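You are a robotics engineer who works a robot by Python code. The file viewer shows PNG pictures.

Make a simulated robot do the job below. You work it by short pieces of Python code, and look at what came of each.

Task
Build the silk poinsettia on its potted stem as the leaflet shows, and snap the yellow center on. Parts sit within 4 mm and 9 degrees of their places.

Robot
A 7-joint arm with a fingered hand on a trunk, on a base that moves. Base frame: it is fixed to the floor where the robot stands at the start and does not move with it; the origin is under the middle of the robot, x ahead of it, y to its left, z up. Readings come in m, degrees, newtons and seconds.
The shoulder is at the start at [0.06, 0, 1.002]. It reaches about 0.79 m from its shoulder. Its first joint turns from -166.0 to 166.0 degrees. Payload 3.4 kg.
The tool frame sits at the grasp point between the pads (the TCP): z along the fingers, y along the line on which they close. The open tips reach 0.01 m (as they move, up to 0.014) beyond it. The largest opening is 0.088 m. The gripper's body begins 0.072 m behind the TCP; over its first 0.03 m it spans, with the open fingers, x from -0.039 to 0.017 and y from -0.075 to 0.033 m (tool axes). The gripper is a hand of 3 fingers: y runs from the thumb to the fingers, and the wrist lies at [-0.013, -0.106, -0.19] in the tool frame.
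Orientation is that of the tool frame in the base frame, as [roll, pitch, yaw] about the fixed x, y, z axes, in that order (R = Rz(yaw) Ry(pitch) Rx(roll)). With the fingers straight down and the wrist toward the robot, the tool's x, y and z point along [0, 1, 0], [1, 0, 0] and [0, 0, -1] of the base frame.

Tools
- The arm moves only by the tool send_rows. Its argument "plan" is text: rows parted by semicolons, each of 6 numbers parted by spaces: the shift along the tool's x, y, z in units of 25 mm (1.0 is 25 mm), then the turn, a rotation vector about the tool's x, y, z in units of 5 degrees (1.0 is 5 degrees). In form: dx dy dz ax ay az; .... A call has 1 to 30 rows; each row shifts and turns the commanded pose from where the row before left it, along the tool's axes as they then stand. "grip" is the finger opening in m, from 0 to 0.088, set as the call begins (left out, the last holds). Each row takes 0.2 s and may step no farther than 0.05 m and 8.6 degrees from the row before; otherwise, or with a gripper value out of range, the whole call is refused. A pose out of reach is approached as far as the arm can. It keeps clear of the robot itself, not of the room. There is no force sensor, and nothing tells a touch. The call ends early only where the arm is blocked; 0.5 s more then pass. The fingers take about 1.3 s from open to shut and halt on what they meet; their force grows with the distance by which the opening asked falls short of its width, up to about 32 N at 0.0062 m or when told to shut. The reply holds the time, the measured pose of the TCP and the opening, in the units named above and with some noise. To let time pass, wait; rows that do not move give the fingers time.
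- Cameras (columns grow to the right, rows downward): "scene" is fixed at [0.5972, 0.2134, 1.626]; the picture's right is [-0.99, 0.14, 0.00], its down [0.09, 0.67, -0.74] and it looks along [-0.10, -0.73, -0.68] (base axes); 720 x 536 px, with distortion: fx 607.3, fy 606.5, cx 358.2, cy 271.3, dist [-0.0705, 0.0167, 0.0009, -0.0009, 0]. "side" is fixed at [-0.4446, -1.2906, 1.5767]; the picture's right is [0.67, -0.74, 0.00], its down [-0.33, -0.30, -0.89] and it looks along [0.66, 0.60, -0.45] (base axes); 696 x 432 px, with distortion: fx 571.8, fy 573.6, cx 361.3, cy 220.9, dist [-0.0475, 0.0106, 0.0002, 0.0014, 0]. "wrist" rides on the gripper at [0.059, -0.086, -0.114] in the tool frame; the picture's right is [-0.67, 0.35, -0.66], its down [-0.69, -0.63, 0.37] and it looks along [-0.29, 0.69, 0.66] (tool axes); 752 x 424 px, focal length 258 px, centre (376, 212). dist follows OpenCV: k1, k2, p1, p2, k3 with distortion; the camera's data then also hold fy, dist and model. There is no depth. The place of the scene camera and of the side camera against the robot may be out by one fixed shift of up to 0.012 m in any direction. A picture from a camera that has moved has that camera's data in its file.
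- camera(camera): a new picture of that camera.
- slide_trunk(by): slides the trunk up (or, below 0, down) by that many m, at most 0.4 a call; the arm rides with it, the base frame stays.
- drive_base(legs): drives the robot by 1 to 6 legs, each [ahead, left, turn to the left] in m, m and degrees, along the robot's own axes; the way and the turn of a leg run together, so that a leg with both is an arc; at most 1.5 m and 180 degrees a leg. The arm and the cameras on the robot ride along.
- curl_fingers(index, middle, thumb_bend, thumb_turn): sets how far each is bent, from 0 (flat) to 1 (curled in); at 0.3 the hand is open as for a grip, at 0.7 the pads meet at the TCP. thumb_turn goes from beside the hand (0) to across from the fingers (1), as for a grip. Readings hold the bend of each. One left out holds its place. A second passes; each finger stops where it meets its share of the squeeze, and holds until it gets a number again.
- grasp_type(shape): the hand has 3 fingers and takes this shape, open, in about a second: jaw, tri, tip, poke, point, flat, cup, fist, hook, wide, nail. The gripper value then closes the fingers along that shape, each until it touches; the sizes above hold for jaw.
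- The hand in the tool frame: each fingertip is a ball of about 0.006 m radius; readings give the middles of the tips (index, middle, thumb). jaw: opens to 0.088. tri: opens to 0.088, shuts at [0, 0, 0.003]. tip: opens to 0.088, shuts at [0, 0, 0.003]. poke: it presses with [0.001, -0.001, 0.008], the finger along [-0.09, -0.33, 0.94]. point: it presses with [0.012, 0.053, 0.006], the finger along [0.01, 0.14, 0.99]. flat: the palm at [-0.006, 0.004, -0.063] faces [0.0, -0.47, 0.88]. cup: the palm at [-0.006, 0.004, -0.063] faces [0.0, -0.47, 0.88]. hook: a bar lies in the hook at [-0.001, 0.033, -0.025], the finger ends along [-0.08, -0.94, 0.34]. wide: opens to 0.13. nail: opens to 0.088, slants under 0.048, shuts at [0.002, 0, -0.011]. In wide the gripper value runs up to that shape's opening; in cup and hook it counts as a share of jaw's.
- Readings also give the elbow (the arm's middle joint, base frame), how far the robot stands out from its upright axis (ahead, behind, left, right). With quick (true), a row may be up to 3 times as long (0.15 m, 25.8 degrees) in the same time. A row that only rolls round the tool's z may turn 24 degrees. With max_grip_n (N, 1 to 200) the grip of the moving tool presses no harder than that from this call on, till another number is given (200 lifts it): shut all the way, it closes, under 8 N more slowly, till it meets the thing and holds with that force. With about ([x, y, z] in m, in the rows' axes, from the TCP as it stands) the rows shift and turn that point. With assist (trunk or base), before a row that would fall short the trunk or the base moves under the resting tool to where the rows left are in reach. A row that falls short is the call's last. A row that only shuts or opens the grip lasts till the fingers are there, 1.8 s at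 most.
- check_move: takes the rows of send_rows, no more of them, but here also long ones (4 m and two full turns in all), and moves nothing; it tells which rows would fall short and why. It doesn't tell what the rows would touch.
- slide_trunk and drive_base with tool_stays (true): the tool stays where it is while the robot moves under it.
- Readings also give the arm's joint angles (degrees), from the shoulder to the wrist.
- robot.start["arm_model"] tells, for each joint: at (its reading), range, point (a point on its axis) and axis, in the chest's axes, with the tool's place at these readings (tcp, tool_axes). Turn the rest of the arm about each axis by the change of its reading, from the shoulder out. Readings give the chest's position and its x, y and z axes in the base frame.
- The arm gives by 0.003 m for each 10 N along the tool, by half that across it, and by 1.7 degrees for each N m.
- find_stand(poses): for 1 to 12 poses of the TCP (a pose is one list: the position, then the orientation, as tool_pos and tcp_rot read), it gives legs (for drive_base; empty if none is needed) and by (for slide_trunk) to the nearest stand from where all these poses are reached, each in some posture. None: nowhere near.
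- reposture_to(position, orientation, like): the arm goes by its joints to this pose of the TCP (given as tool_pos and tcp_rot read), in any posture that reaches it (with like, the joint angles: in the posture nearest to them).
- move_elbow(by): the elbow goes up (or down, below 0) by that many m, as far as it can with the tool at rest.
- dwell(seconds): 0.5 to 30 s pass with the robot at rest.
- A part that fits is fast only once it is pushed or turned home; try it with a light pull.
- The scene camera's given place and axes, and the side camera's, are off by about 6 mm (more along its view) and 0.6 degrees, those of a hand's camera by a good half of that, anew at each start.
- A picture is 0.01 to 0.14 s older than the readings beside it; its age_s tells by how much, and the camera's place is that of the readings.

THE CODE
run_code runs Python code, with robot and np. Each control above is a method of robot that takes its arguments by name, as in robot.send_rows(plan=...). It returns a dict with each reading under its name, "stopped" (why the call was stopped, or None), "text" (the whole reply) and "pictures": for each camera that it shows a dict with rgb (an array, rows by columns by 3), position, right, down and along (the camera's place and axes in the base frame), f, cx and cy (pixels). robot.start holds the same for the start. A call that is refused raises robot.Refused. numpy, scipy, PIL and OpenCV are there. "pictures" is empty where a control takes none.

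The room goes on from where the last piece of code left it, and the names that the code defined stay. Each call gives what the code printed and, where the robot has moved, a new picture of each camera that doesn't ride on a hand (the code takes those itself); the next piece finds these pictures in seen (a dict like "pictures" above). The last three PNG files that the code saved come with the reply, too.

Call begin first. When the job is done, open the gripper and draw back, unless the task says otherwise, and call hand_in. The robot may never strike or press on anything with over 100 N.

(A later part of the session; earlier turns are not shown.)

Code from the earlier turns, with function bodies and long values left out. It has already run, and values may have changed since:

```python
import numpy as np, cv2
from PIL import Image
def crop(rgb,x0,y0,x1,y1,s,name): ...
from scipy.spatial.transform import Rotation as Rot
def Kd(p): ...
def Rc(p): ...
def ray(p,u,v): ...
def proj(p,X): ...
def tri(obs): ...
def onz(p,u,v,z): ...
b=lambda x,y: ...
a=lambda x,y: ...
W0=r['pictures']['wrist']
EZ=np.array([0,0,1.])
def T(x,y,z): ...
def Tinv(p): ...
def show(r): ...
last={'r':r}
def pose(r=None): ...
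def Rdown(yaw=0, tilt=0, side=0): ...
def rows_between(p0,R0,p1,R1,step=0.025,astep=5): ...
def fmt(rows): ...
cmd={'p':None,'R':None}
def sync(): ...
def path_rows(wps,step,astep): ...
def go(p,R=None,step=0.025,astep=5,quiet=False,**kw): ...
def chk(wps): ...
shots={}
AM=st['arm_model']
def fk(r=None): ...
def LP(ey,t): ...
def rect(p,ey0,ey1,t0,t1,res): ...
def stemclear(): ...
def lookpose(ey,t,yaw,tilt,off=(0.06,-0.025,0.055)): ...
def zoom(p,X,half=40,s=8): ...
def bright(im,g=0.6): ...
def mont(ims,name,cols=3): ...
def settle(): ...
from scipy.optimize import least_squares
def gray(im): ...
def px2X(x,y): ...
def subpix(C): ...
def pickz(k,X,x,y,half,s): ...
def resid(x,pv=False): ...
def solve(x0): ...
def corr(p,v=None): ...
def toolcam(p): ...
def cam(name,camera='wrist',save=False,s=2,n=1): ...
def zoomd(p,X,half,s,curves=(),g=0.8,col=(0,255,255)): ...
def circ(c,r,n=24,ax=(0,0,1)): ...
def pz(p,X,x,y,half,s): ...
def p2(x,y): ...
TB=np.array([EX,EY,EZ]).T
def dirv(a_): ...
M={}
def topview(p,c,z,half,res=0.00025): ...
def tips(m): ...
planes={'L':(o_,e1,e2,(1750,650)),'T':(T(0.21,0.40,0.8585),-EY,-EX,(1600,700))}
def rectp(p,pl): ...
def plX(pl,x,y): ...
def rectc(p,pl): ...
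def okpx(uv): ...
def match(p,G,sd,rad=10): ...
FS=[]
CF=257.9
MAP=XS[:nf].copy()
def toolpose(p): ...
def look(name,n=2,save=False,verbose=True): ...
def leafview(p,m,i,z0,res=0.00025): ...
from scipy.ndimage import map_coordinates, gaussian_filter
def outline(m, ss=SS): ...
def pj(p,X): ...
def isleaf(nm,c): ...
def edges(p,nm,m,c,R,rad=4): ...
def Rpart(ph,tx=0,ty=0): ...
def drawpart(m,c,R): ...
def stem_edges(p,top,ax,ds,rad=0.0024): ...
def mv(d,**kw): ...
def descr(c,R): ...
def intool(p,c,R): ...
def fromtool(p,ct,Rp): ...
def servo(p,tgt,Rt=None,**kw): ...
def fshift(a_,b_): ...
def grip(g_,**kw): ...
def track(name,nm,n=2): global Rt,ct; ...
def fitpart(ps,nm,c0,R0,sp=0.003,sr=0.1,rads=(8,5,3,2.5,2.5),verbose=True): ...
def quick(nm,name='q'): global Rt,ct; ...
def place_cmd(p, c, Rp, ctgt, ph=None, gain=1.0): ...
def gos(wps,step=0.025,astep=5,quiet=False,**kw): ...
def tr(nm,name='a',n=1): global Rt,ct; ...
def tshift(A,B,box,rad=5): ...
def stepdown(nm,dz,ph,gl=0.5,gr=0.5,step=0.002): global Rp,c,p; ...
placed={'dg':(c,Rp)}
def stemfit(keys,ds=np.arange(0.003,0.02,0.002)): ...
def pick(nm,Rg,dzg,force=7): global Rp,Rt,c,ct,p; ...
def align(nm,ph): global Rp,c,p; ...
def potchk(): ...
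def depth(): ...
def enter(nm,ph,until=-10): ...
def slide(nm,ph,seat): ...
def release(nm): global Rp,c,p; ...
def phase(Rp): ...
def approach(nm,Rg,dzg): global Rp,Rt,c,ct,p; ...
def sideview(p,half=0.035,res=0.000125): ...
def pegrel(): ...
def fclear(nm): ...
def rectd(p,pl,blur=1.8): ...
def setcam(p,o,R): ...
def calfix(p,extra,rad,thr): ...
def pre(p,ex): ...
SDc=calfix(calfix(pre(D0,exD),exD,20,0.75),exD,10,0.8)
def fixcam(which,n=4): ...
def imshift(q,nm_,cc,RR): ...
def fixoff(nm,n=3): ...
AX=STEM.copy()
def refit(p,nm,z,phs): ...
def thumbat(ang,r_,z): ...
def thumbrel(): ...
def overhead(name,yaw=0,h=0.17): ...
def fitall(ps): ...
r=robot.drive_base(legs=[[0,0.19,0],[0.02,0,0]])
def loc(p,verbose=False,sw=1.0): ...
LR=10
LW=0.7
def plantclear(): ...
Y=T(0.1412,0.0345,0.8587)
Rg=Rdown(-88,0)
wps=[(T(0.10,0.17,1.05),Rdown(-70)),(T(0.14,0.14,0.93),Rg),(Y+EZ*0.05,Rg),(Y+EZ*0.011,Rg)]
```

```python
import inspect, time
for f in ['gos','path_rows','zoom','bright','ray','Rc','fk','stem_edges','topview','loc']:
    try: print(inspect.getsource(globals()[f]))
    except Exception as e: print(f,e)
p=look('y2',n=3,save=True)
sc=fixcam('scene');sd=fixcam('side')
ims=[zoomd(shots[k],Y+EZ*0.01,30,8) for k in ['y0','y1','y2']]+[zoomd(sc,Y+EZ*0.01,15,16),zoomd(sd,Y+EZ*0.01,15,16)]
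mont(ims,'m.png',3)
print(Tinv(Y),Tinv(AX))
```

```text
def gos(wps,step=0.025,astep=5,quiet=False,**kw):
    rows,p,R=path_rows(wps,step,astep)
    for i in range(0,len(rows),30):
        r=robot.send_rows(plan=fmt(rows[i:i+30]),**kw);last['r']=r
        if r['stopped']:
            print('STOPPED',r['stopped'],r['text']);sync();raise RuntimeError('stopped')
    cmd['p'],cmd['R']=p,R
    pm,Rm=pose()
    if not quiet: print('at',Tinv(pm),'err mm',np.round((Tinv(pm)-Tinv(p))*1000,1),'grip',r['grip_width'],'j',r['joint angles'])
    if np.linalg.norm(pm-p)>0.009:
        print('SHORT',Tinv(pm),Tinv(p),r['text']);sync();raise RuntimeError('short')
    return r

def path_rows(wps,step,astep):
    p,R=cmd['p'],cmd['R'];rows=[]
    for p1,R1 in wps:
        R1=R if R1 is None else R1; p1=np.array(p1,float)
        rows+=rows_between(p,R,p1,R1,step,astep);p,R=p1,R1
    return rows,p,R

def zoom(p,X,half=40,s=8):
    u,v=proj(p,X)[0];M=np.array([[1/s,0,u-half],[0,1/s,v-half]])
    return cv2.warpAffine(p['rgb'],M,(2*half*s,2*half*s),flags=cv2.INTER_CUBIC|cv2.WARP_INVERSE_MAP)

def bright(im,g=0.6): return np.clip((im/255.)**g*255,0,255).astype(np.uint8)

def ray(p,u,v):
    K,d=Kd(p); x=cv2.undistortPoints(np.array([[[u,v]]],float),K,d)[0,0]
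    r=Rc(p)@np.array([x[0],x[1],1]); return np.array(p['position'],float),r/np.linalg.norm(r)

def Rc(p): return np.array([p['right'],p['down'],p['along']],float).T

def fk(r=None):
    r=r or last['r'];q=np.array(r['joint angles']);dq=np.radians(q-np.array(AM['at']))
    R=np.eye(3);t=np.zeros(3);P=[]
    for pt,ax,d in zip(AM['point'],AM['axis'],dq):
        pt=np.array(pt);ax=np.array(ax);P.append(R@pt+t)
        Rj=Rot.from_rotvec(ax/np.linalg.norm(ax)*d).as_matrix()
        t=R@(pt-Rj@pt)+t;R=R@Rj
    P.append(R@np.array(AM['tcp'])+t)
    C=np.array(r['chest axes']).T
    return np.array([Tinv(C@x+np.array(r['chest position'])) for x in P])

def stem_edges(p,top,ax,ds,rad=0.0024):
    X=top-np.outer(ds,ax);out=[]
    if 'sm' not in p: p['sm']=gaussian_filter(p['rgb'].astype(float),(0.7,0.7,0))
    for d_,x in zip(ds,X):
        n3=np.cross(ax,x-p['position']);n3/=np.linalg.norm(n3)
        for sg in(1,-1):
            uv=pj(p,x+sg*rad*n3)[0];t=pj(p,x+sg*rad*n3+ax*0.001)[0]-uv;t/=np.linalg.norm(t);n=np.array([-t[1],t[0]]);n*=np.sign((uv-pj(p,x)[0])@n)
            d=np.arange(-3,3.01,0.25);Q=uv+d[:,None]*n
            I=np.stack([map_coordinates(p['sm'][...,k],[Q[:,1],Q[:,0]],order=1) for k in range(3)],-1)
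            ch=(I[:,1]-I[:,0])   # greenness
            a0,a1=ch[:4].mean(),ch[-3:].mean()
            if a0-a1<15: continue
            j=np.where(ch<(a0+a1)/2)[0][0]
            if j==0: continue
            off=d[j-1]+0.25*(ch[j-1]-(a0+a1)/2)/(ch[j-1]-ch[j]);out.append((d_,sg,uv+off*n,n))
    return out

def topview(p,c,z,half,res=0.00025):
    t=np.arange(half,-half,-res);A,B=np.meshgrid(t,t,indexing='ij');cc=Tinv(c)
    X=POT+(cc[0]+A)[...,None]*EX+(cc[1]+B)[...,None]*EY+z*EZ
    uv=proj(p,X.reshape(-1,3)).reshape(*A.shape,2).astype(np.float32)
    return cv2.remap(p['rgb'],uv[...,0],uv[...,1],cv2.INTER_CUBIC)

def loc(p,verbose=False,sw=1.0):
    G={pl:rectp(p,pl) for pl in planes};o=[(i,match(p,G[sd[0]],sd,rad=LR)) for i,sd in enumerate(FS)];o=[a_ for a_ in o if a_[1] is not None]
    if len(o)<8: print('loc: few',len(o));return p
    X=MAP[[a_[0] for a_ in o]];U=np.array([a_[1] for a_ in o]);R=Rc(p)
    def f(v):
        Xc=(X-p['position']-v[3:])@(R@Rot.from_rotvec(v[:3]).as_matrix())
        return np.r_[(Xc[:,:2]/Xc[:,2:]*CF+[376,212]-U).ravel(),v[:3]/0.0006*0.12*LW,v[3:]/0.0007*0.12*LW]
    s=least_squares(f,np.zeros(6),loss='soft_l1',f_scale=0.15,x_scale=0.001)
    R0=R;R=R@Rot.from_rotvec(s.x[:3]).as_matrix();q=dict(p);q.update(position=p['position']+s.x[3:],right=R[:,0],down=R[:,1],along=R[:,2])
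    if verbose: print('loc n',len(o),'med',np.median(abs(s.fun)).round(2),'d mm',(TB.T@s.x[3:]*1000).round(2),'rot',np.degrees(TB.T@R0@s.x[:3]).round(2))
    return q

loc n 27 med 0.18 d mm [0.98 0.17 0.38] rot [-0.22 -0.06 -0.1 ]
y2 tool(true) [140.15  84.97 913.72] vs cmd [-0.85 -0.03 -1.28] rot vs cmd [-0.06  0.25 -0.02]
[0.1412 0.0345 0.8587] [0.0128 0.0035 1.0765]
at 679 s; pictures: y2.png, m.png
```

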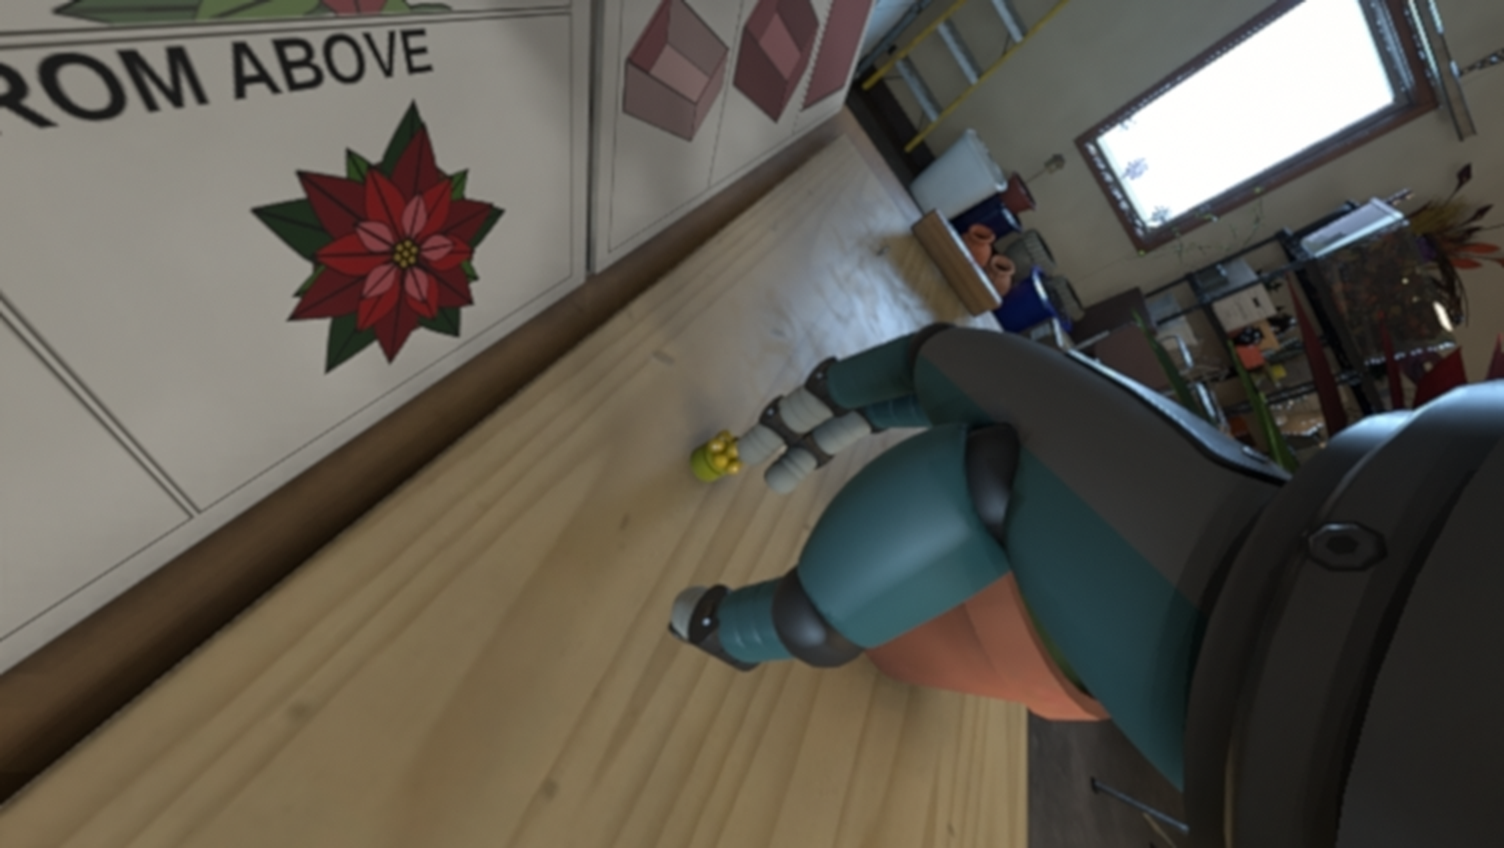

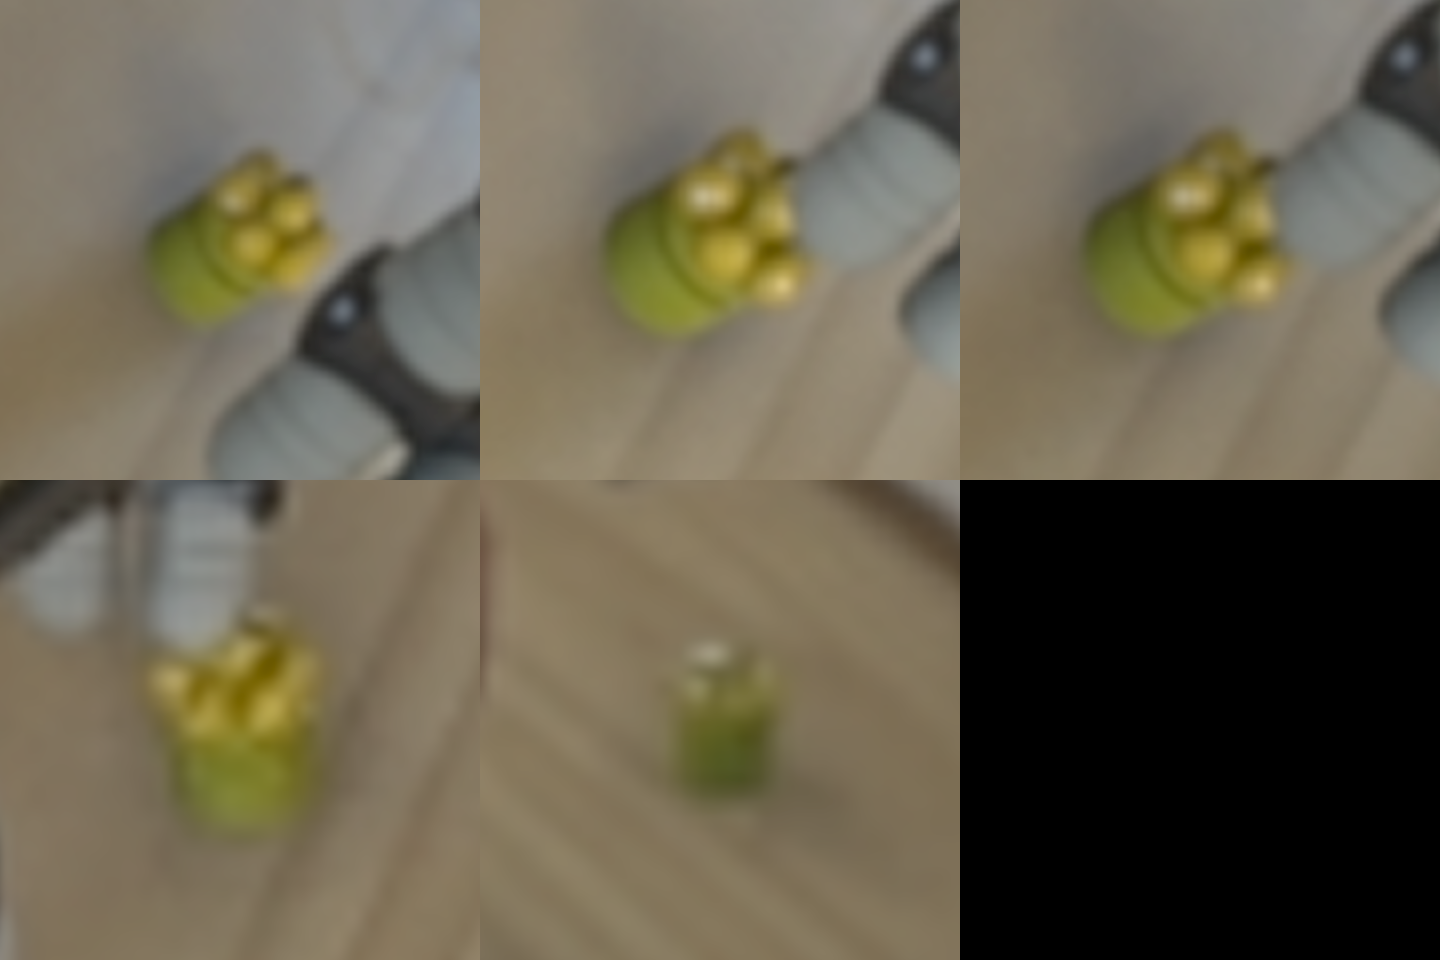

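```python
Image.fromarray(sc['rgb']).resize((1440,1072),Image.LANCZOS).save('sc.png')
Image.fromarray(sd['rgb']).resize((1392,864),Image.LANCZOS).save('sd.png')
print(fk());print(plantclear());print(last['r']['joint angles'],last['r']['fingertips'],last['r']['grip_width'])
print(last['r']['text'])
print(AM['range'])
```

```text
[[-0.4214  0.1823  0.9142]
 [-0.4212  0.1824  1.0677]
 [-0.3533  0.1676  1.1036]
 [-0.1782  0.1471  1.1609]
 [-0.0732  0.151   1.1629]
 [ 0.1265  0.1889  1.1053]
 [ 0.1276  0.1468  1.0493]
 [ 0.1419  0.0836  0.9154]]
[np.float64(0.066), np.float64(0.05), np.float64(0.043), np.float64(0.043)]
[12.6, 62.6, 30.1, 48.6, -64.3, 82.7, 106.2] [[0.0066, 0.0284, 0.0037], [-0.0075, 0.0284, 0.0035], [0.0003, -0.029, 0.0021]] 0.0445
time_s: 679.0
tool_pos: [0.6561, -0.5117, 0.9147]
tcp_rot: [-179.9, 0.2, -21.0]
grip_width: 0.0445
shape: tri
bend: [0.5, 0.5, 0.5, 1.0]
fingertips: [[0.0066, 0.0284, 0.0037], [-0.0075, 0.0284, 0.0035], [0.0003, -0.029, 0.0021]]
joint angles: [12.6, 62.6, 30.1, 48.6, -64.3, 82.7, 106.2]
elbow: [0.3865, -0.3271, 1.1596]
trunk travel left (down, up): [-0.541, 0.049]
robot x, y, heading: [0.1232, -0.1772, -22.9]
stands out: [0.697, 0.273, 0.265, 0.27]
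chest position: [0.1221, -0.1783, 1.0674]
chest axes: [[0.9221, -0.3868, -0.0002], [0.3868, 0.9221, -0.0004], [0.0004, 0.0003, 1.0]]
[[-164.0, 164.0], [-84.0, 118.0], [-147.0, 147.0], [2.0, 147.0], [-164.0, 164.0], [-115.0, 115.0], [-172.0, 172.0]]
at 679 s; pictures: sc.png, sd.png
```

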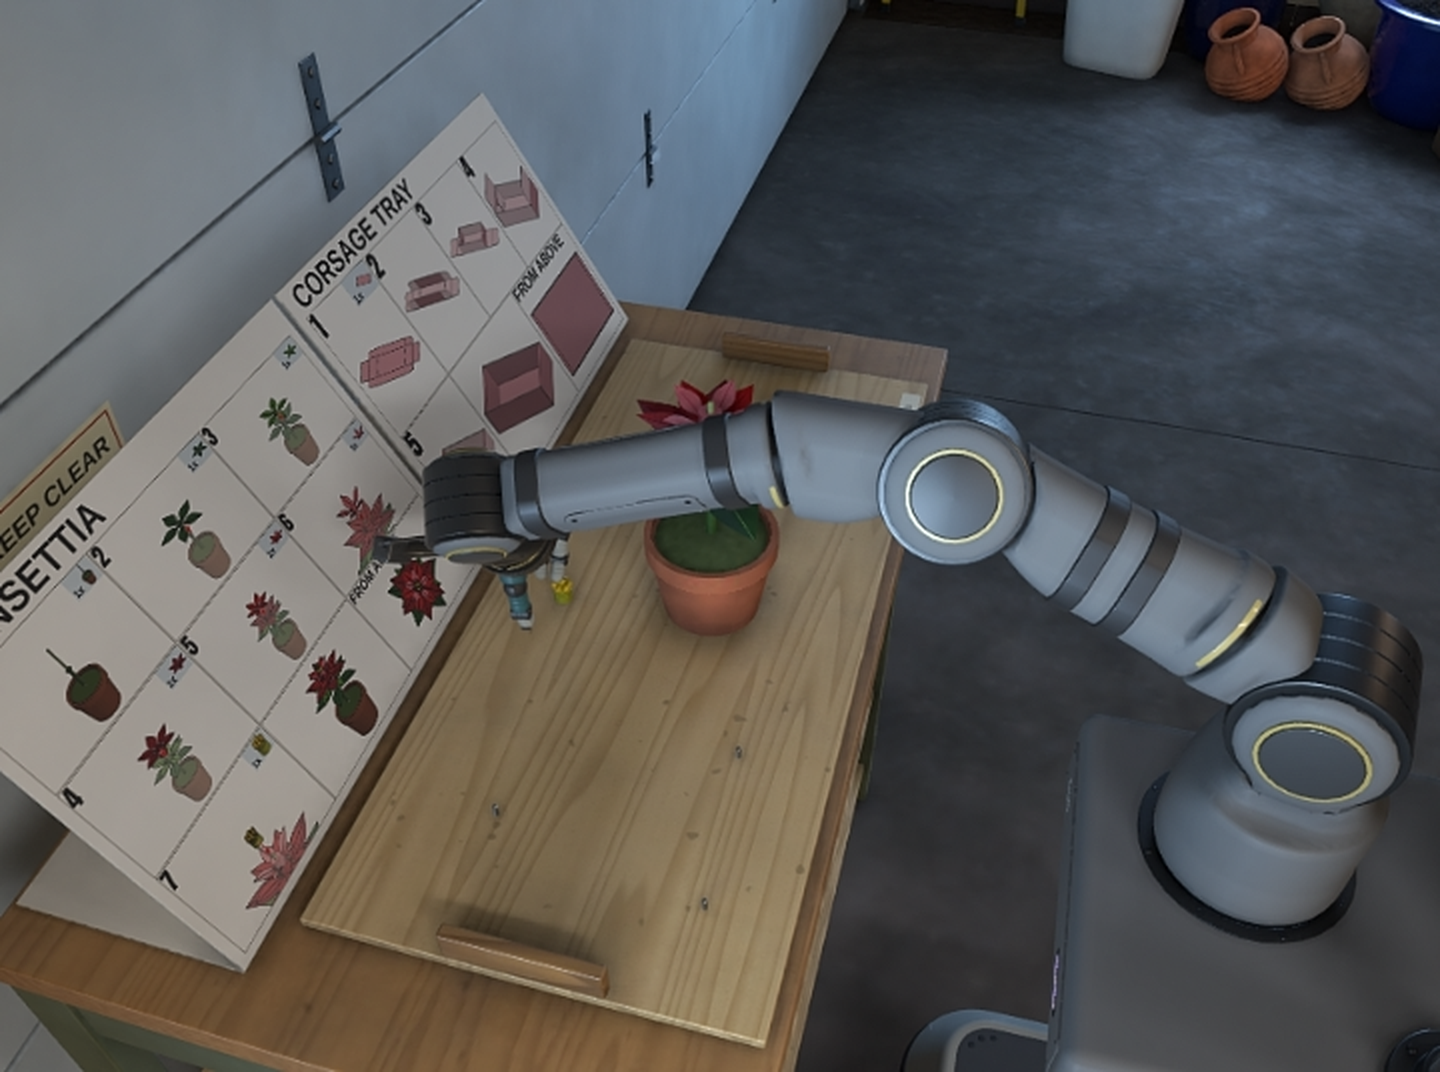

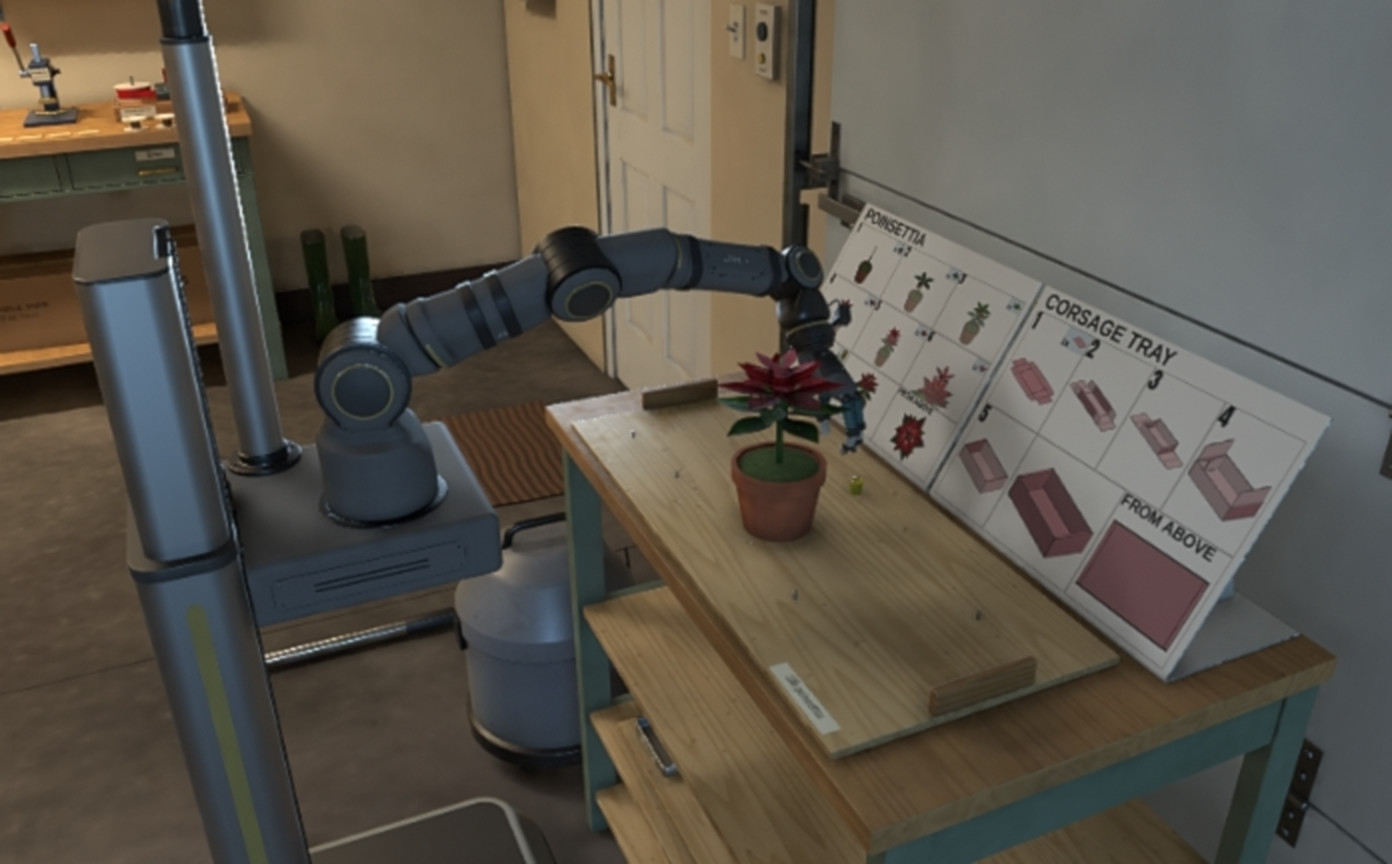

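```python
LEAF=np.vstack([Tinv(c+x@R.T) if False else np.array([Tinv(y) for y in c+outline(M[nm])[0]@R.T]) for nm,(c,R) in placed.items() for x in [0]])
for nm,(c,R) in placed.items():
    L=np.array([Tinv(y) for y in c+outline(M[nm])[0]@R.T]);print(nm,round(phase(R),1),np.hypot(*(L-Tinv(AX))[:,:2].T).max().round(4),L[:,2].min().round(4),L[:,2].max().round(4))
def fkq(q,r=None):
    r=r or last['r'];dq=np.radians(np.array(q)-np.array(AM['at']))
    R=np.eye(3);t=np.zeros(3);P=[]
    for pt,ax,d in zip(AM['point'],AM['axis'],dq):
        pt=np.array(pt);ax=np.array(ax);P.append(R@pt+t)
        Rj=Rot.from_rotvec(ax/np.linalg.norm(ax)*d).as_matrix()
        t=R@(pt-Rj@pt)+t;R=R@Rj
    P.append(R@np.array(AM['tcp'])+t)
    C=np.array(r['chest axes']).T
    return np.array([C@x+np.array(r['chest position']) for x in P]),C@R@np.array(AM['tool_axes']).T
q0=np.array(last['r']['joint angles']);P,Rq=fkq(q0);print(P[-1]-pose()[0],Rot.from_matrix(Rq@pose()[1].T).as_rotvec(degrees=True))
def ik(p,R,q0,q3=None):
    def f(q):
        P,Rq=fkq(q);return np.r_[(P[-1]-p)*1000,Rot.from_matrix(Rq@R.T).as_rotvec()*300,(q-q0)*0.002,0 if q3 is None else (q[2]-q3)]
    return least_squares(f,q0).x
def lclear(P):
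    out=[]
    for i in (3,4,5,6):
        X=np.array([P[i]*(1-s)+P[i+1]*s for s in np.linspace(0,1 if i<6 else 0.7,25)])
        out.append(np.linalg.norm(X[:,None]-LEAF[None],axis=2).min().round(3))
    return np.array(out)
print('now',lclear(fk()))
for yaw in (-88,-95,-100):
  for q3 in (30,15,0,-15):
    q=ik(Y+EZ*0.011,Rdown(yaw,0),q0,q3);P=np.array([Tinv(x) for x in fkq(q)[0]]);print(yaw,q.round(0),lclear(P),P[3].round(3),P[5].round(3))
```

```text
dg -17.0 0.0842 1.0068 1.0097
lg 13.5 0.0665 1.0209 1.0255
dr 36.0 0.0756 1.0355 1.0455
rd 8.9 0.0565 1.0496 1.061
pk -30.5 0.0404 1.0619 1.0751
[ 0.0012 -0.002   0.0007] [-0.0009  0.1042 -0.0061]
now [0.153 0.128 0.108 0.088]
-88 [ 18.  67.  30.  49. -68.  76. 106.] [0.113 0.074 0.069 0.069] [-0.176  0.123  1.141] [0.125 0.14  1.059]
-88 [ 11.  65.  15.  49. -54.  72. 103.] [0.128 0.083 0.069 0.069] [-0.175  0.143  1.149] [0.125 0.14  1.059]
-88 [  5.  64.   0.  49. -40.  68. 100.] [0.142 0.091 0.069 0.069] [-0.173  0.163  1.151] [0.125 0.14  1.059]
-88 [ -2.  65. -15.  49. -26.  65.  95.] [0.151 0.097 0.069 0.069] [-0.171  0.183  1.149] [0.125 0.14  1.06 ]
-95 [ 15.  72.  30.  40. -66.  82. 108.] [0.105 0.074 0.077 0.077] [-0.169  0.133  1.12 ] [0.138 0.141 1.059]
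-95 [ 10.  70.  15.  40. -52.  79. 105.] [0.119 0.082 0.077 0.077] [-0.167  0.148  1.126] [0.138 0.141 1.059]
-95 [  5.  69.   0.  40. -38.  75. 102.] [0.13  0.09  0.077 0.077] [-0.166  0.164  1.128] [0.138 0.141 1.059]
-95 [ -1.  70. -15.  40. -24.  73.  98.] [0.138 0.096 0.077 0.077] [-0.165  0.179  1.126] [0.138 0.141 1.06 ]
-100 [ 12.  77.  30.  29. -66.  87. 107.] [0.101 0.072 0.083 0.082] [-0.163  0.145  1.097] [0.147 0.141 1.059]
-100 [  9.  75.  15.  29. -52.  85. 106.] [0.109 0.079 0.083 0.082] [-0.162  0.154  1.101] [0.147 0.141 1.059]
-100 [  4.  75.   0.  29. -37.  82. 103.] [0.117 0.086 0.083 0.082] [-0.162  0.163  1.102] [0.147 0.141 1.059]
-100 [  0.  75. -15.  29. -23.  81. 100.] [0.125 0.092 0.083 0.082] [-0.161  0.173  1.101] [0.147 0.141 1.059]
at 679 s; pictures: none, as the robot has not moved
```

```python
r=robot.move_elbow(by=0.012);last['r']=r;print(r['joint angles'],r['elbow'],lclear(fk()),r['stopped'])
print(Tinv(pose()[0]))
go(T(0.141,0.085,0.895),Rg,step=0.01);settle();look('y3',n=3);print(lclear(fk()))
go(T(0.141,0.06,0.897),Rg,step=0.01);settle();look('y4',n=3);print(lclear(fk()))
go(T(0.141,0.0355,0.899),Rg,step=0.01);settle();look('y5',n=3,save=True);print(lclear(fk()))
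mont([zoomd(shots[k],Y+EZ*0.01,30,8) for k in ['y3','y4','y5']],'m.png',3)
```

```text
[5.9, 60.2, 14.1, 48.6, -50.6, 78.1, 103.3] [0.3916, -0.3119, 1.1672] [0.171 0.138 0.108 0.088] None
[0.14   0.085  0.9148]
at [0.1404 0.084  0.8948] err mm [-0.6 -1.  -0.2] grip 0.0445 j [5.7, 61.9, 13.5, 49.3, -50.8, 76.2, 104.8]
loc n 22 med 0.18 d mm [ 0.79 -0.06 -1.62] rot [-0.14  0.08 -0.09]
y3 tool(true) [140.07  85.13 893.96] vs cmd [-0.93  0.13 -1.04] rot vs cmd [-0.05  0.3   0.  ]
[0.162 0.128 0.102 0.092]
at [0.1422 0.0588 0.8962] err mm [ 1.2 -1.2 -0.8] grip 0.0445 j [7.9, 62.2, 12.9, 48.4, -50.5, 75.0, 102.3]
loc n 20 med 0.23 d mm [ 0.87 -0.39 -1.09] rot [-0.23  0.12 -0.2 ]
y4 tool(true) [141.34  60.01 895.49] vs cmd [ 0.34  0.01 -1.51] rot vs cmd [-0.18  0.41 -0.04]
[0.152 0.114 0.087 0.079]
at [0.1414 0.037  0.8996] err mm [0.4 1.5 0.6] grip 0.0445 j [10.1, 62.2, 12.4, 47.7, -50.2, 73.8, 99.8]
loc n 18 med 0.16 d mm [0.56 0.74 0.09] rot [-0.25 -0.04 -0.1 ]
y5 tool(true) [141.24  36.24 898.34] vs cmd [ 0.24  0.74 -0.66] rot vs cmd [-0.09  0.12 -0.09]
[0.143 0.102 0.076 0.071]
at 685 s; pictures: scene, side, y5.png, m.png
```

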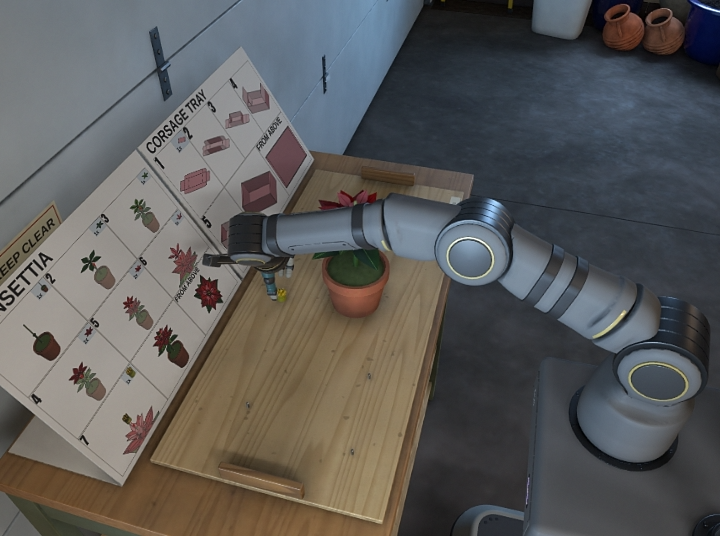

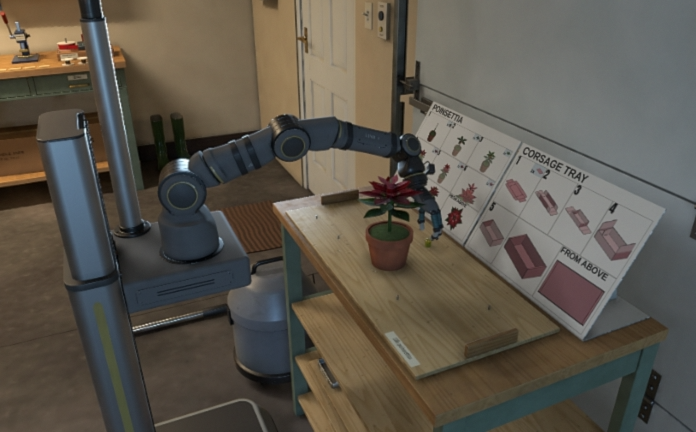

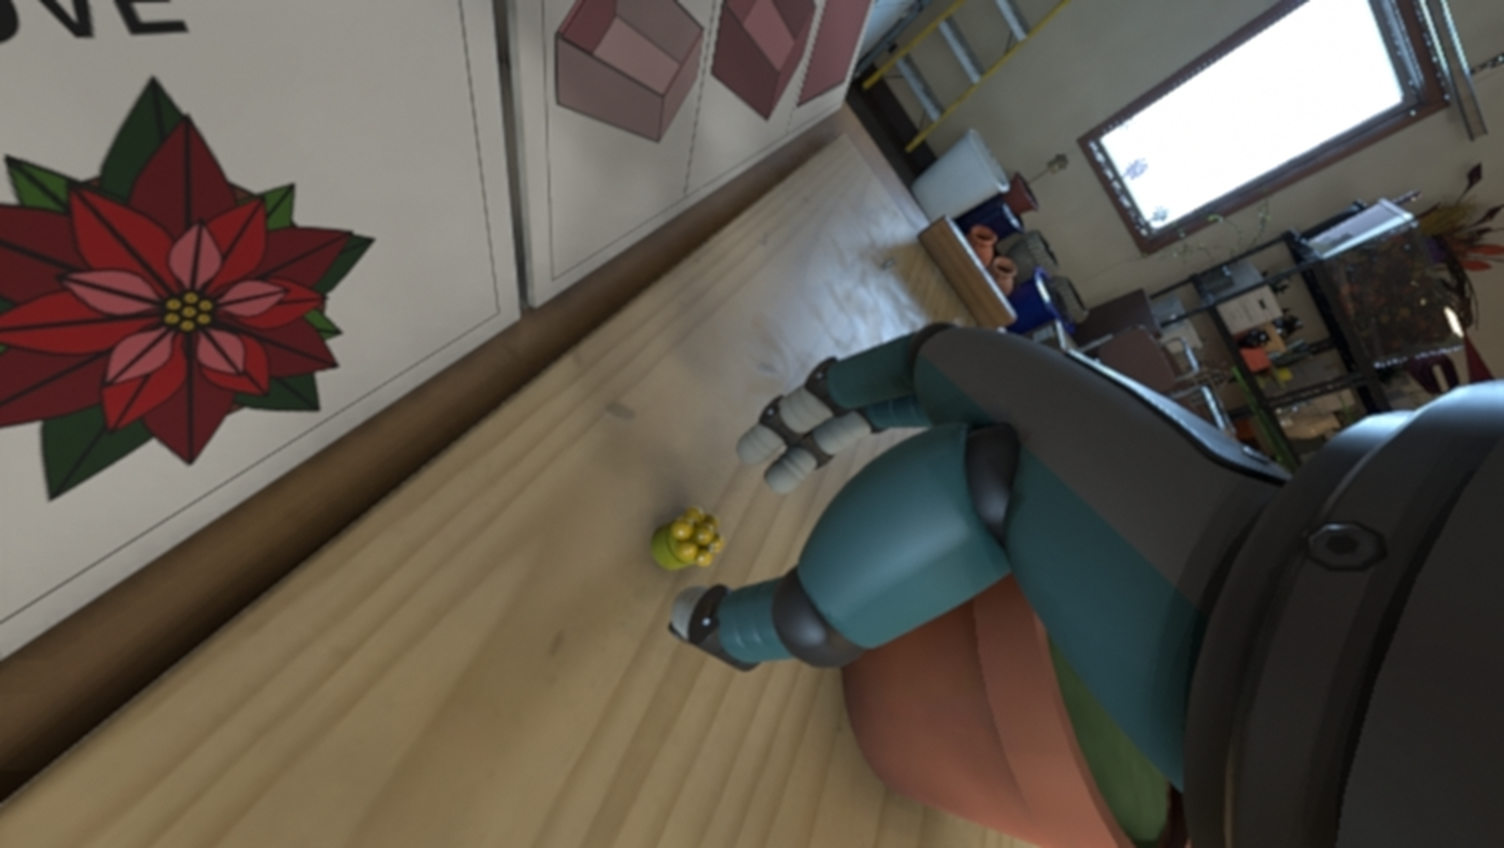

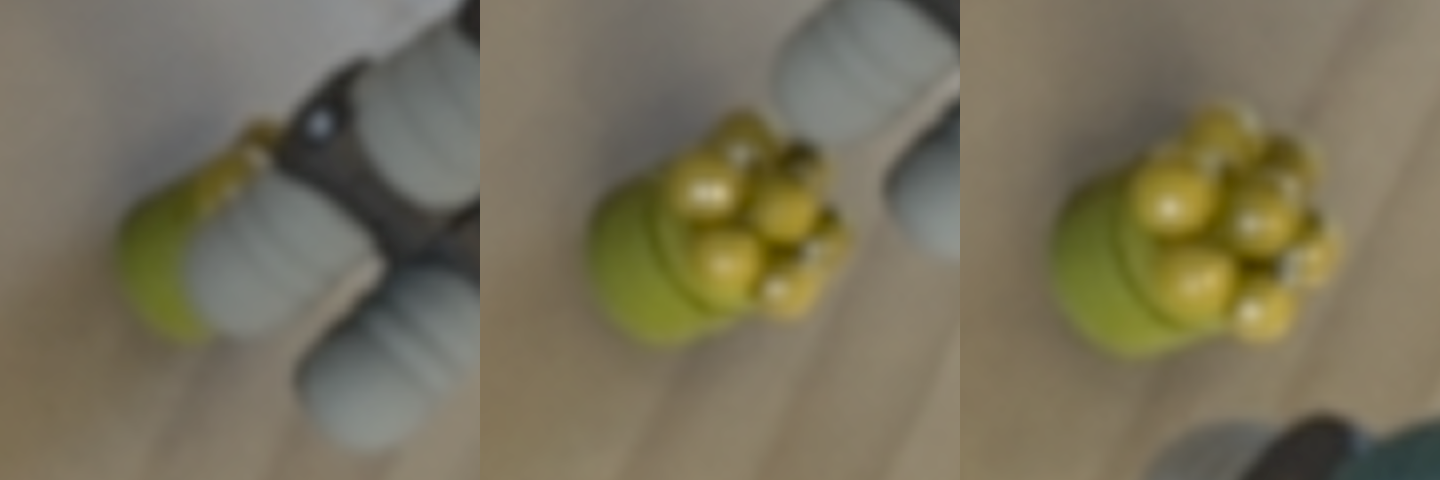

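```python
def z2p(k,X,half,s,xy):
    u,v=proj(shots[k],X)[0];return np.array(xy,float)/s+[u-half,v-half]
Yc=Y+EZ*0.01
ob={'y5':{0:(215,198),1:(235,285),2:(303,310),3:(348,255),4:(328,170),5:(262,138),6:(298,215)},
    'y4':{0:(225,185),1:(245,262),2:(305,283),3:(338,243),4:(318,172),5:(262,142),6:(305,208)},
    'y0':{0:(236,195),1:(252,243),2:(292,264),5:(261,168),6:(293,211)}}
OB={k:{i:z2p(k,Yc,30,8,xy) for i,xy in d.items()} for k,d in ob.items()}
def beads(m,ph):
    a=np.radians(ph+60*np.arange(6));return np.vstack([np.c_[m['rb']*np.cos(a),m['rb']*np.sin(a),np.full(6,m['zb'])],[0,0,m['zc']]])
def f(x):
    B=Y+TB@np.r_[x[:2]*1e-3,0]+beads(dict(rb=x[2]*1e-3,zb=x[3]*1e-3,zc=x[4]*1e-3),x[5])@TB.T
    return np.concatenate([pj(shots[k],B[i])[0]-u for k,d in OB.items() for i,u in d.items()])
best=min((least_squares(f,[0,0,6,16,18,a0]) for a0 in range(0,360,60)),key=lambda s:s.cost);print(best.x.round(2),best.fun.round(1))
x=best.x;CM=dict(rb=x[2]*1e-3,zb=x[3]*1e-3,zc=x[4]*1e-3,r=0.0075,h=0.011,rs=0.003);Y1=Y+TB@np.r_[x[:2]*1e-3,0];phY=x[5]
def capcurves(p,c,R,m=None):
    m=m or CM;B=c+beads(m,0)@R.T
    return [circ(c,m['r'],40,R[:,2]),circ(c+R[:,2]*m['h'],m['r'],40,R[:,2])]+[circ(b_,m['rs'],14,b_-p['position']) for b_ in B]
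RY=Rpart(phY)
sc=fixcam('scene');sd=fixcam('side')
ims=[zoomd(shots[k],Yc,30,8,capcurves(shots[k],Y1,RY)) for k in ['y0','y2','y4','y5']]+[zoomd(q,Yc,15,16,capcurves(q,Y1,RY)) for q in (sc,sd)]
mont(ims,'m.png',3);print(Tinv(Y1))
```

```text
[ 0.91  1.39  6.63 18.07 20.67 22.15] [-0.1 -0.2  0.2 -0.5  0.3 -0.5  0.  -0.7 -0.2 -0.  -0.2  0.5  0.5  0.1
 -0.   0.4  0.2  0.2  0.2  1.1  0.5  0.3  0.3  0.2  0.2  0.3 -0.1  0.1
 -0.4 -0.7 -0.5 -0.5 -0.5 -0.  -0.4 -0.2 -0.8 -0.6]
[0.1421 0.0359 0.8587]
at 685 s; pictures: m.png
```

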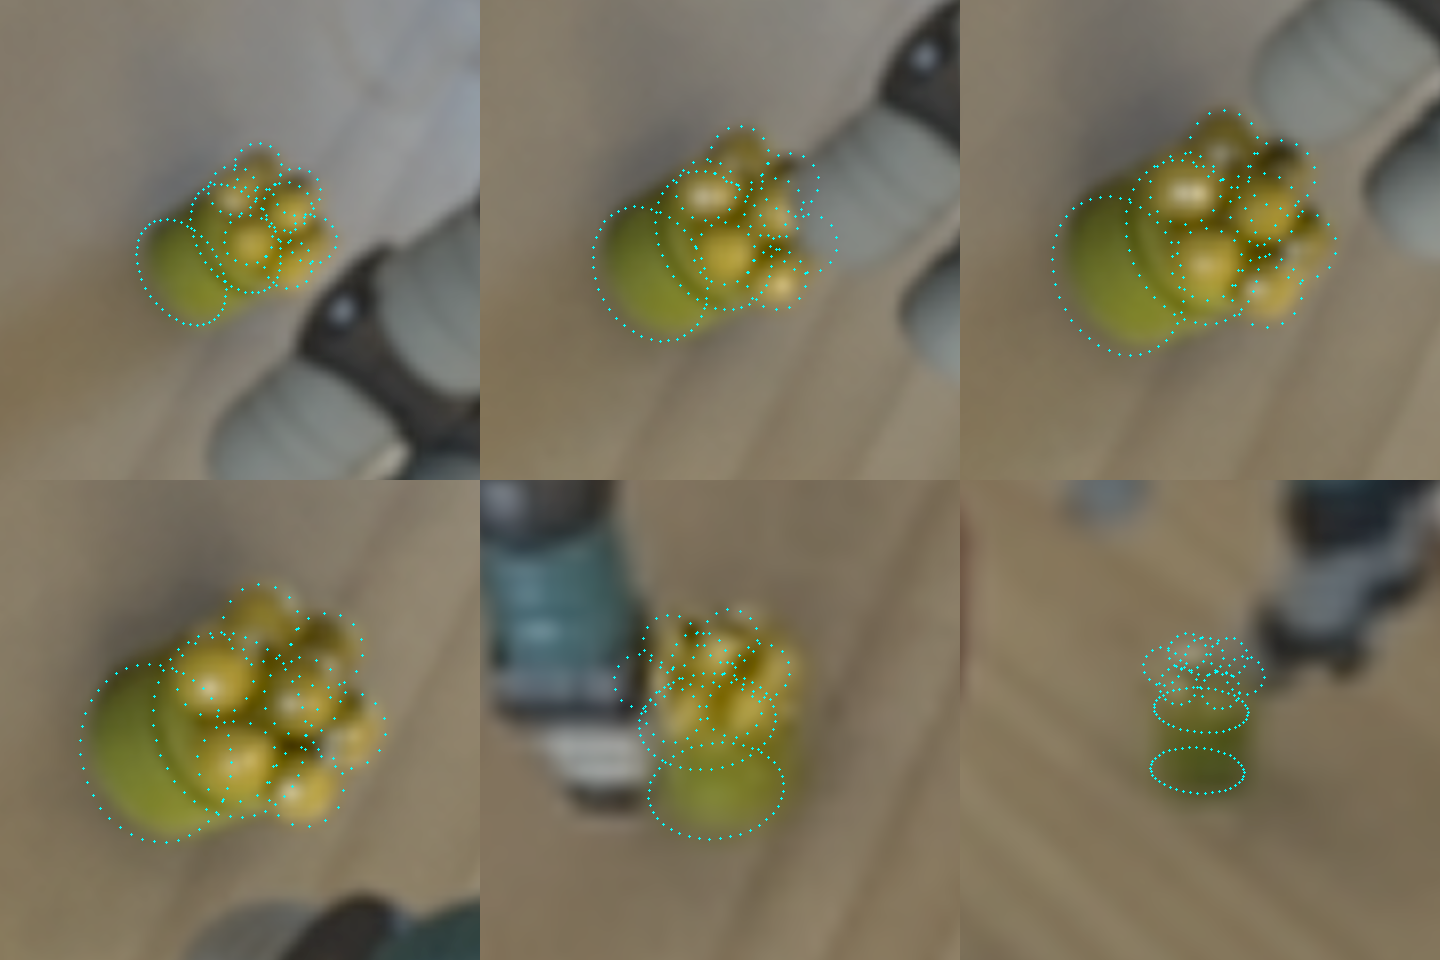

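```python
def raygrid(p,u0,v0,half,ss=3):
    g=(np.arange(2*half*ss)+0.5)/ss-0.5;U,V=np.meshgrid(u0-half+g,v0-half+g)
    K,d=Kd(p);x=cv2.undistortPoints(np.stack([U,V],-1).reshape(-1,1,2),K,d)[:,0]
    D=np.c_[x,np.ones(len(x))]@Rc(p).T;return (D/np.linalg.norm(D,axis=1)[:,None])
def caprender(o,D,c,R,m,px):
    # soft silhouettes; returns list of (alpha, normal, depth) layers
    o_=R.T@(o-c);D_=D@R;lay=[]
    def cyl(r,z0,z1,idn):
        zs=np.linspace(z0,z1,2)
        # closest approach of ray to axis, clipped to z-range
        t0=(z0-o_[2])/D_[:,2];t1=(z1-o_[2])/D_[:,2];ta,tb=np.minimum(t0,t1),np.maximum(t0,t1)
        a=D_[:,0]**2+D_[:,1]**2;tc=-(o_[0]*D_[:,0]+o_[1]*D_[:,1])/a;t=np.clip(tc,ta,tb)
        rr=np.hypot(o_[0]+t*D_[:,0],o_[1]+t*D_[:,1]);al=np.clip((r-rr)/px+0.5,0,1)
        rc=np.hypot(o_[0]+tc*D_[:,0],o_[1]+tc*D_[:,1]);te=tc-np.sqrt(np.maximum(r*r-rc*rc,0)/a)
        ztop=o_[2]+te*D_[:,2];top=np.clip((ztop-z1)/px+0.5,0,1);th=np.maximum(te,ta)
        n=np.c_[o_[0]+te*D_[:,0],o_[1]+te*D_[:,1],0*te]/r;n=np.clip(n,-1,1)
        return al,n,th,top
    al,n,th,top=cyl(m['r'],0,m['h'],0)
    F=np.zeros((len(D),16));A=al.copy()
    F[:,0]=al*(1-top);F[:,1:3]=n[:,:2]*F[:,:1];F[:,3]=F[:,0]*n[:,0]*n[:,1];F[:,4]=F[:,0]*n[:,0]**2;F[:,5]=al*top
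    def sph(b_,r):
        t=D_@(b_-o_);q=o_+t[:,None]*D_-b_;dd=np.linalg.norm(q,axis=1);a_=np.clip((r-dd)/px+0.5,0,1);h_=np.sqrt(np.maximum(r*r-dd*dd,0));return a_,np.clip((q-h_[:,None]*D_)/r,-1,1),t-h_
    B=beads(m,0)
    for i in np.argsort(-np.linalg.norm(B-o_,axis=1)):
        a_,n_,t_=sph(B[i],m['rs']);a_=a_*((t_<th+0.002)|(al<0.5))
        F*=(1-a_)[:,None];F[:,6]+=a_;F[:,7:10]+=a_[:,None]*n_;F[:,10:13]+=a_[:,None]*n_*n_[:,[1,2,0]];F[:,13:15]+=a_[:,None]*n_[:,:2]**2;A=A+(1-A)*a_
    return F[:,:15],A
class CV:
    def __init__(s,p,X,half=22,ss=2,mask=None,sig=0.8):
        s.p=p;u,v=np.round(proj(p,X)[0]).astype(int);s.u,s.v,s.half,s.ss,s.sig=u,v,half,ss,sig;s.D=raygrid(p,u,v,half,ss)
        s.I=p['rgb'][v-half:v+half,u-half:u+half].astype(float);s.px=np.linalg.norm(X-p['position'])/p['f']/ss
        I=s.I;s.W=np.ones(I.shape[:2]) if mask is None else mask(I)
    def res(s,c,R,m,full=False):
        F,A=caprender(s.p['position'],s.D,c,R,m,s.px);n=2*s.half
        g=np.linspace(-1,1,n*s.ss);X_,Y_=[a.ravel() for a in np.meshgrid(g,g)];bg=np.stack([X_*0+1,X_,Y_,X_*Y_,X_**2,Y_**2],1)*(1-A)[:,None]
        G=np.c_[F,bg].reshape(n,s.ss,n,s.ss,-1).mean((1,3));G=gaussian_filter(G,(s.sig,s.sig,0),mode='nearest')
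        if not hasattr(s,'W2'):
            a=A.reshape(n,s.ss,n,s.ss).mean((1,3));s.W2=s.W*(cv2.dilate((a>0.3).astype(np.uint8),np.ones((7,7),np.uint8))>0)
        w=s.W2.ravel()[:,None];G=G.reshape(n*n,-1);I=s.I.reshape(-1,3)
        co=np.linalg.solve((G*w).T@(G*w)+1e-3*np.eye(G.shape[1]),(G*w).T@(I*w));
        if full: return np.clip(G@co,0,255).reshape(n,n,3)*s.W2[...,None]
        return ((G@co-I)*w).ravel()
def nofinger(I):
    g=gaussian_filter(I,(0.7,0.7,0));f_=(g[...,2]>0.93*g[...,0]);return 1.0-(cv2.dilate(f_.astype(np.uint8),np.ones((3,3),np.uint8))>0)
keys=['y0','y2','y4','y5']
V=[CV(shots[k],Yc,mask=nofinger) for k in keys]
def unp(x): return Y+TB@np.r_[x[:2]*1e-3,0],Rpart(x[2]*10),dict(r=x[3]*1e-3,h=x[4]*1e-3,rb=x[5]*1e-3,zb=x[6]*1e-3,zc=x[7]*1e-3,rs=x[8]*1e-3)
t0=time.time()
s=least_squares(lambda x:np.concatenate([v.res(*unp(x)) for v in V]),[0.4,0.6,2.2,7.5,11,6.5,17,19.5,2.9],loss='soft_l1',f_scale=5,diff_step=0.004,max_nfev=25)
print(s.x.round(2),time.time()-t0);Y1,RY,CM=unp(s.x)
up=lambda a:cv2.resize(bright(a,0.8),None,fx=8,fy=8,interpolation=cv2.INTER_CUBIC)
mont([up(v.I) for v in V]+[up(v.res(Y1,RY,CM,True)) for v in V],'m.png',4)
```

```text
[ 0.72 -0.28  1.86  7.62 16.34  6.28 16.06 19.29  3.12] 18.596715211868286
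at 685 s; pictures: m.png
```

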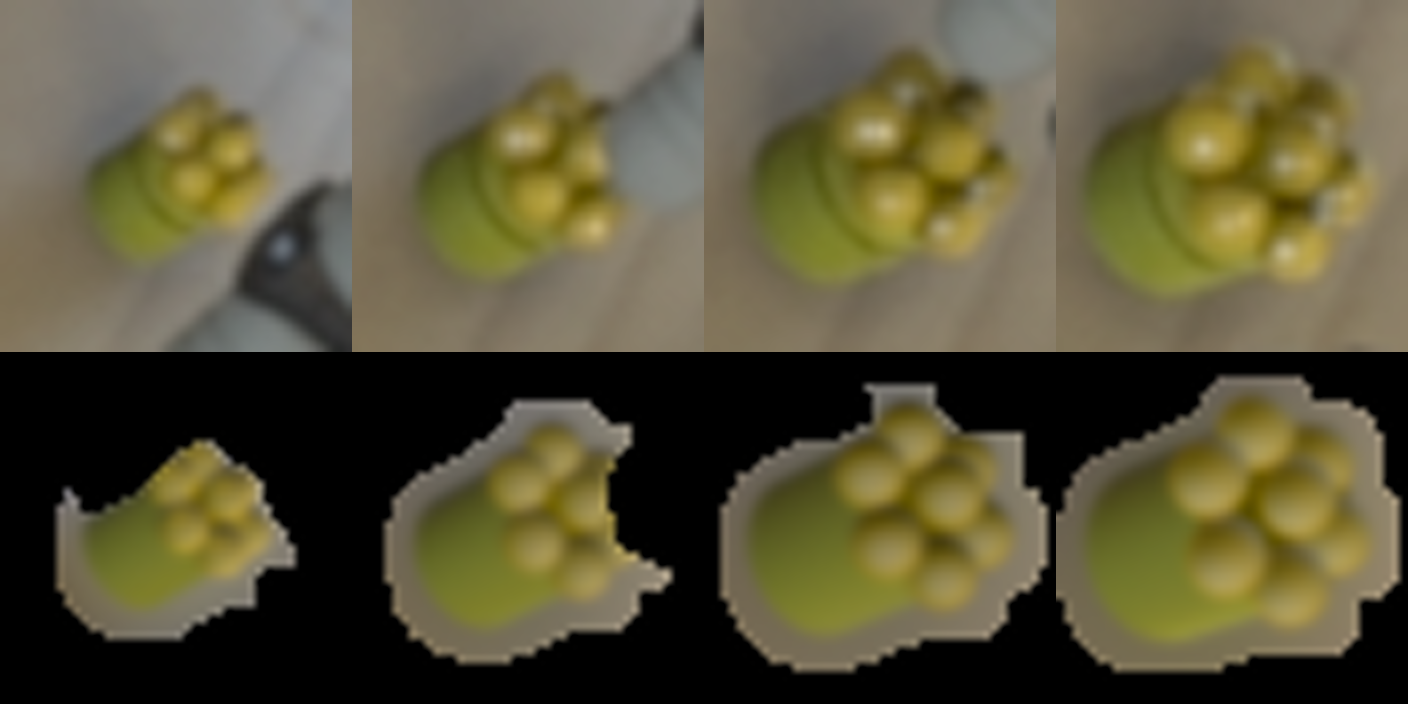

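```python
grip(0.034)
tg=Y1-Rg@[-0.0003,0.001,0]
p=look('y6',n=2);servo(p,tg+EZ*0.027,Rg,step=0.005)
p=look('y7',n=3);servo(p,tg+EZ*0.0145,Rg,step=0.004)
p=look('y8',n=3,save=True);print(lclear(fk()))
mont([zoomd(shots[k],Yc,40,6,capcurves(shots[k],Y1,RY)[:1]) for k in ['y6','y7','y8']],'m.png',3)
```

```text
grip 0.0333 [[0.0075, 0.0229, 0.0026], [-0.0072, 0.0228, 0.0044], [-0.0004, -0.0234, 0.0028]]
loc n 18 med 0.14 d mm [0.56 0.77 0.09] rot [-0.25 -0.03 -0.11]
y6 tool(true) [141.24  36.26 898.27] vs cmd [ 0.24  0.76 -0.73] rot vs cmd [-0.09  0.13 -0.08]
loc n 14 med 0.22 d mm [ 0.92 -1.09 -1.76] rot [-0.22  0.04 -0.15]
y7 tool(true) [141.63  33.08 885.96] vs cmd [-0.31 -1.38 -0.47] rot vs cmd [-0.23  0.35 -0.15]
loc n 12 med 0.15 d mm [ 1.23  0.28 -1.09] rot [-0.26  0.17 -0.18]
y8 tool(true) [141.82  35.74 872.63] vs cmd [-0.68 -0.86 -1.04] rot vs cmd [-0.26  0.23 -0.24]
[0.132 0.087 0.071 0.071]
at 690 s; pictures: scene, side, y8.png, m.png
```

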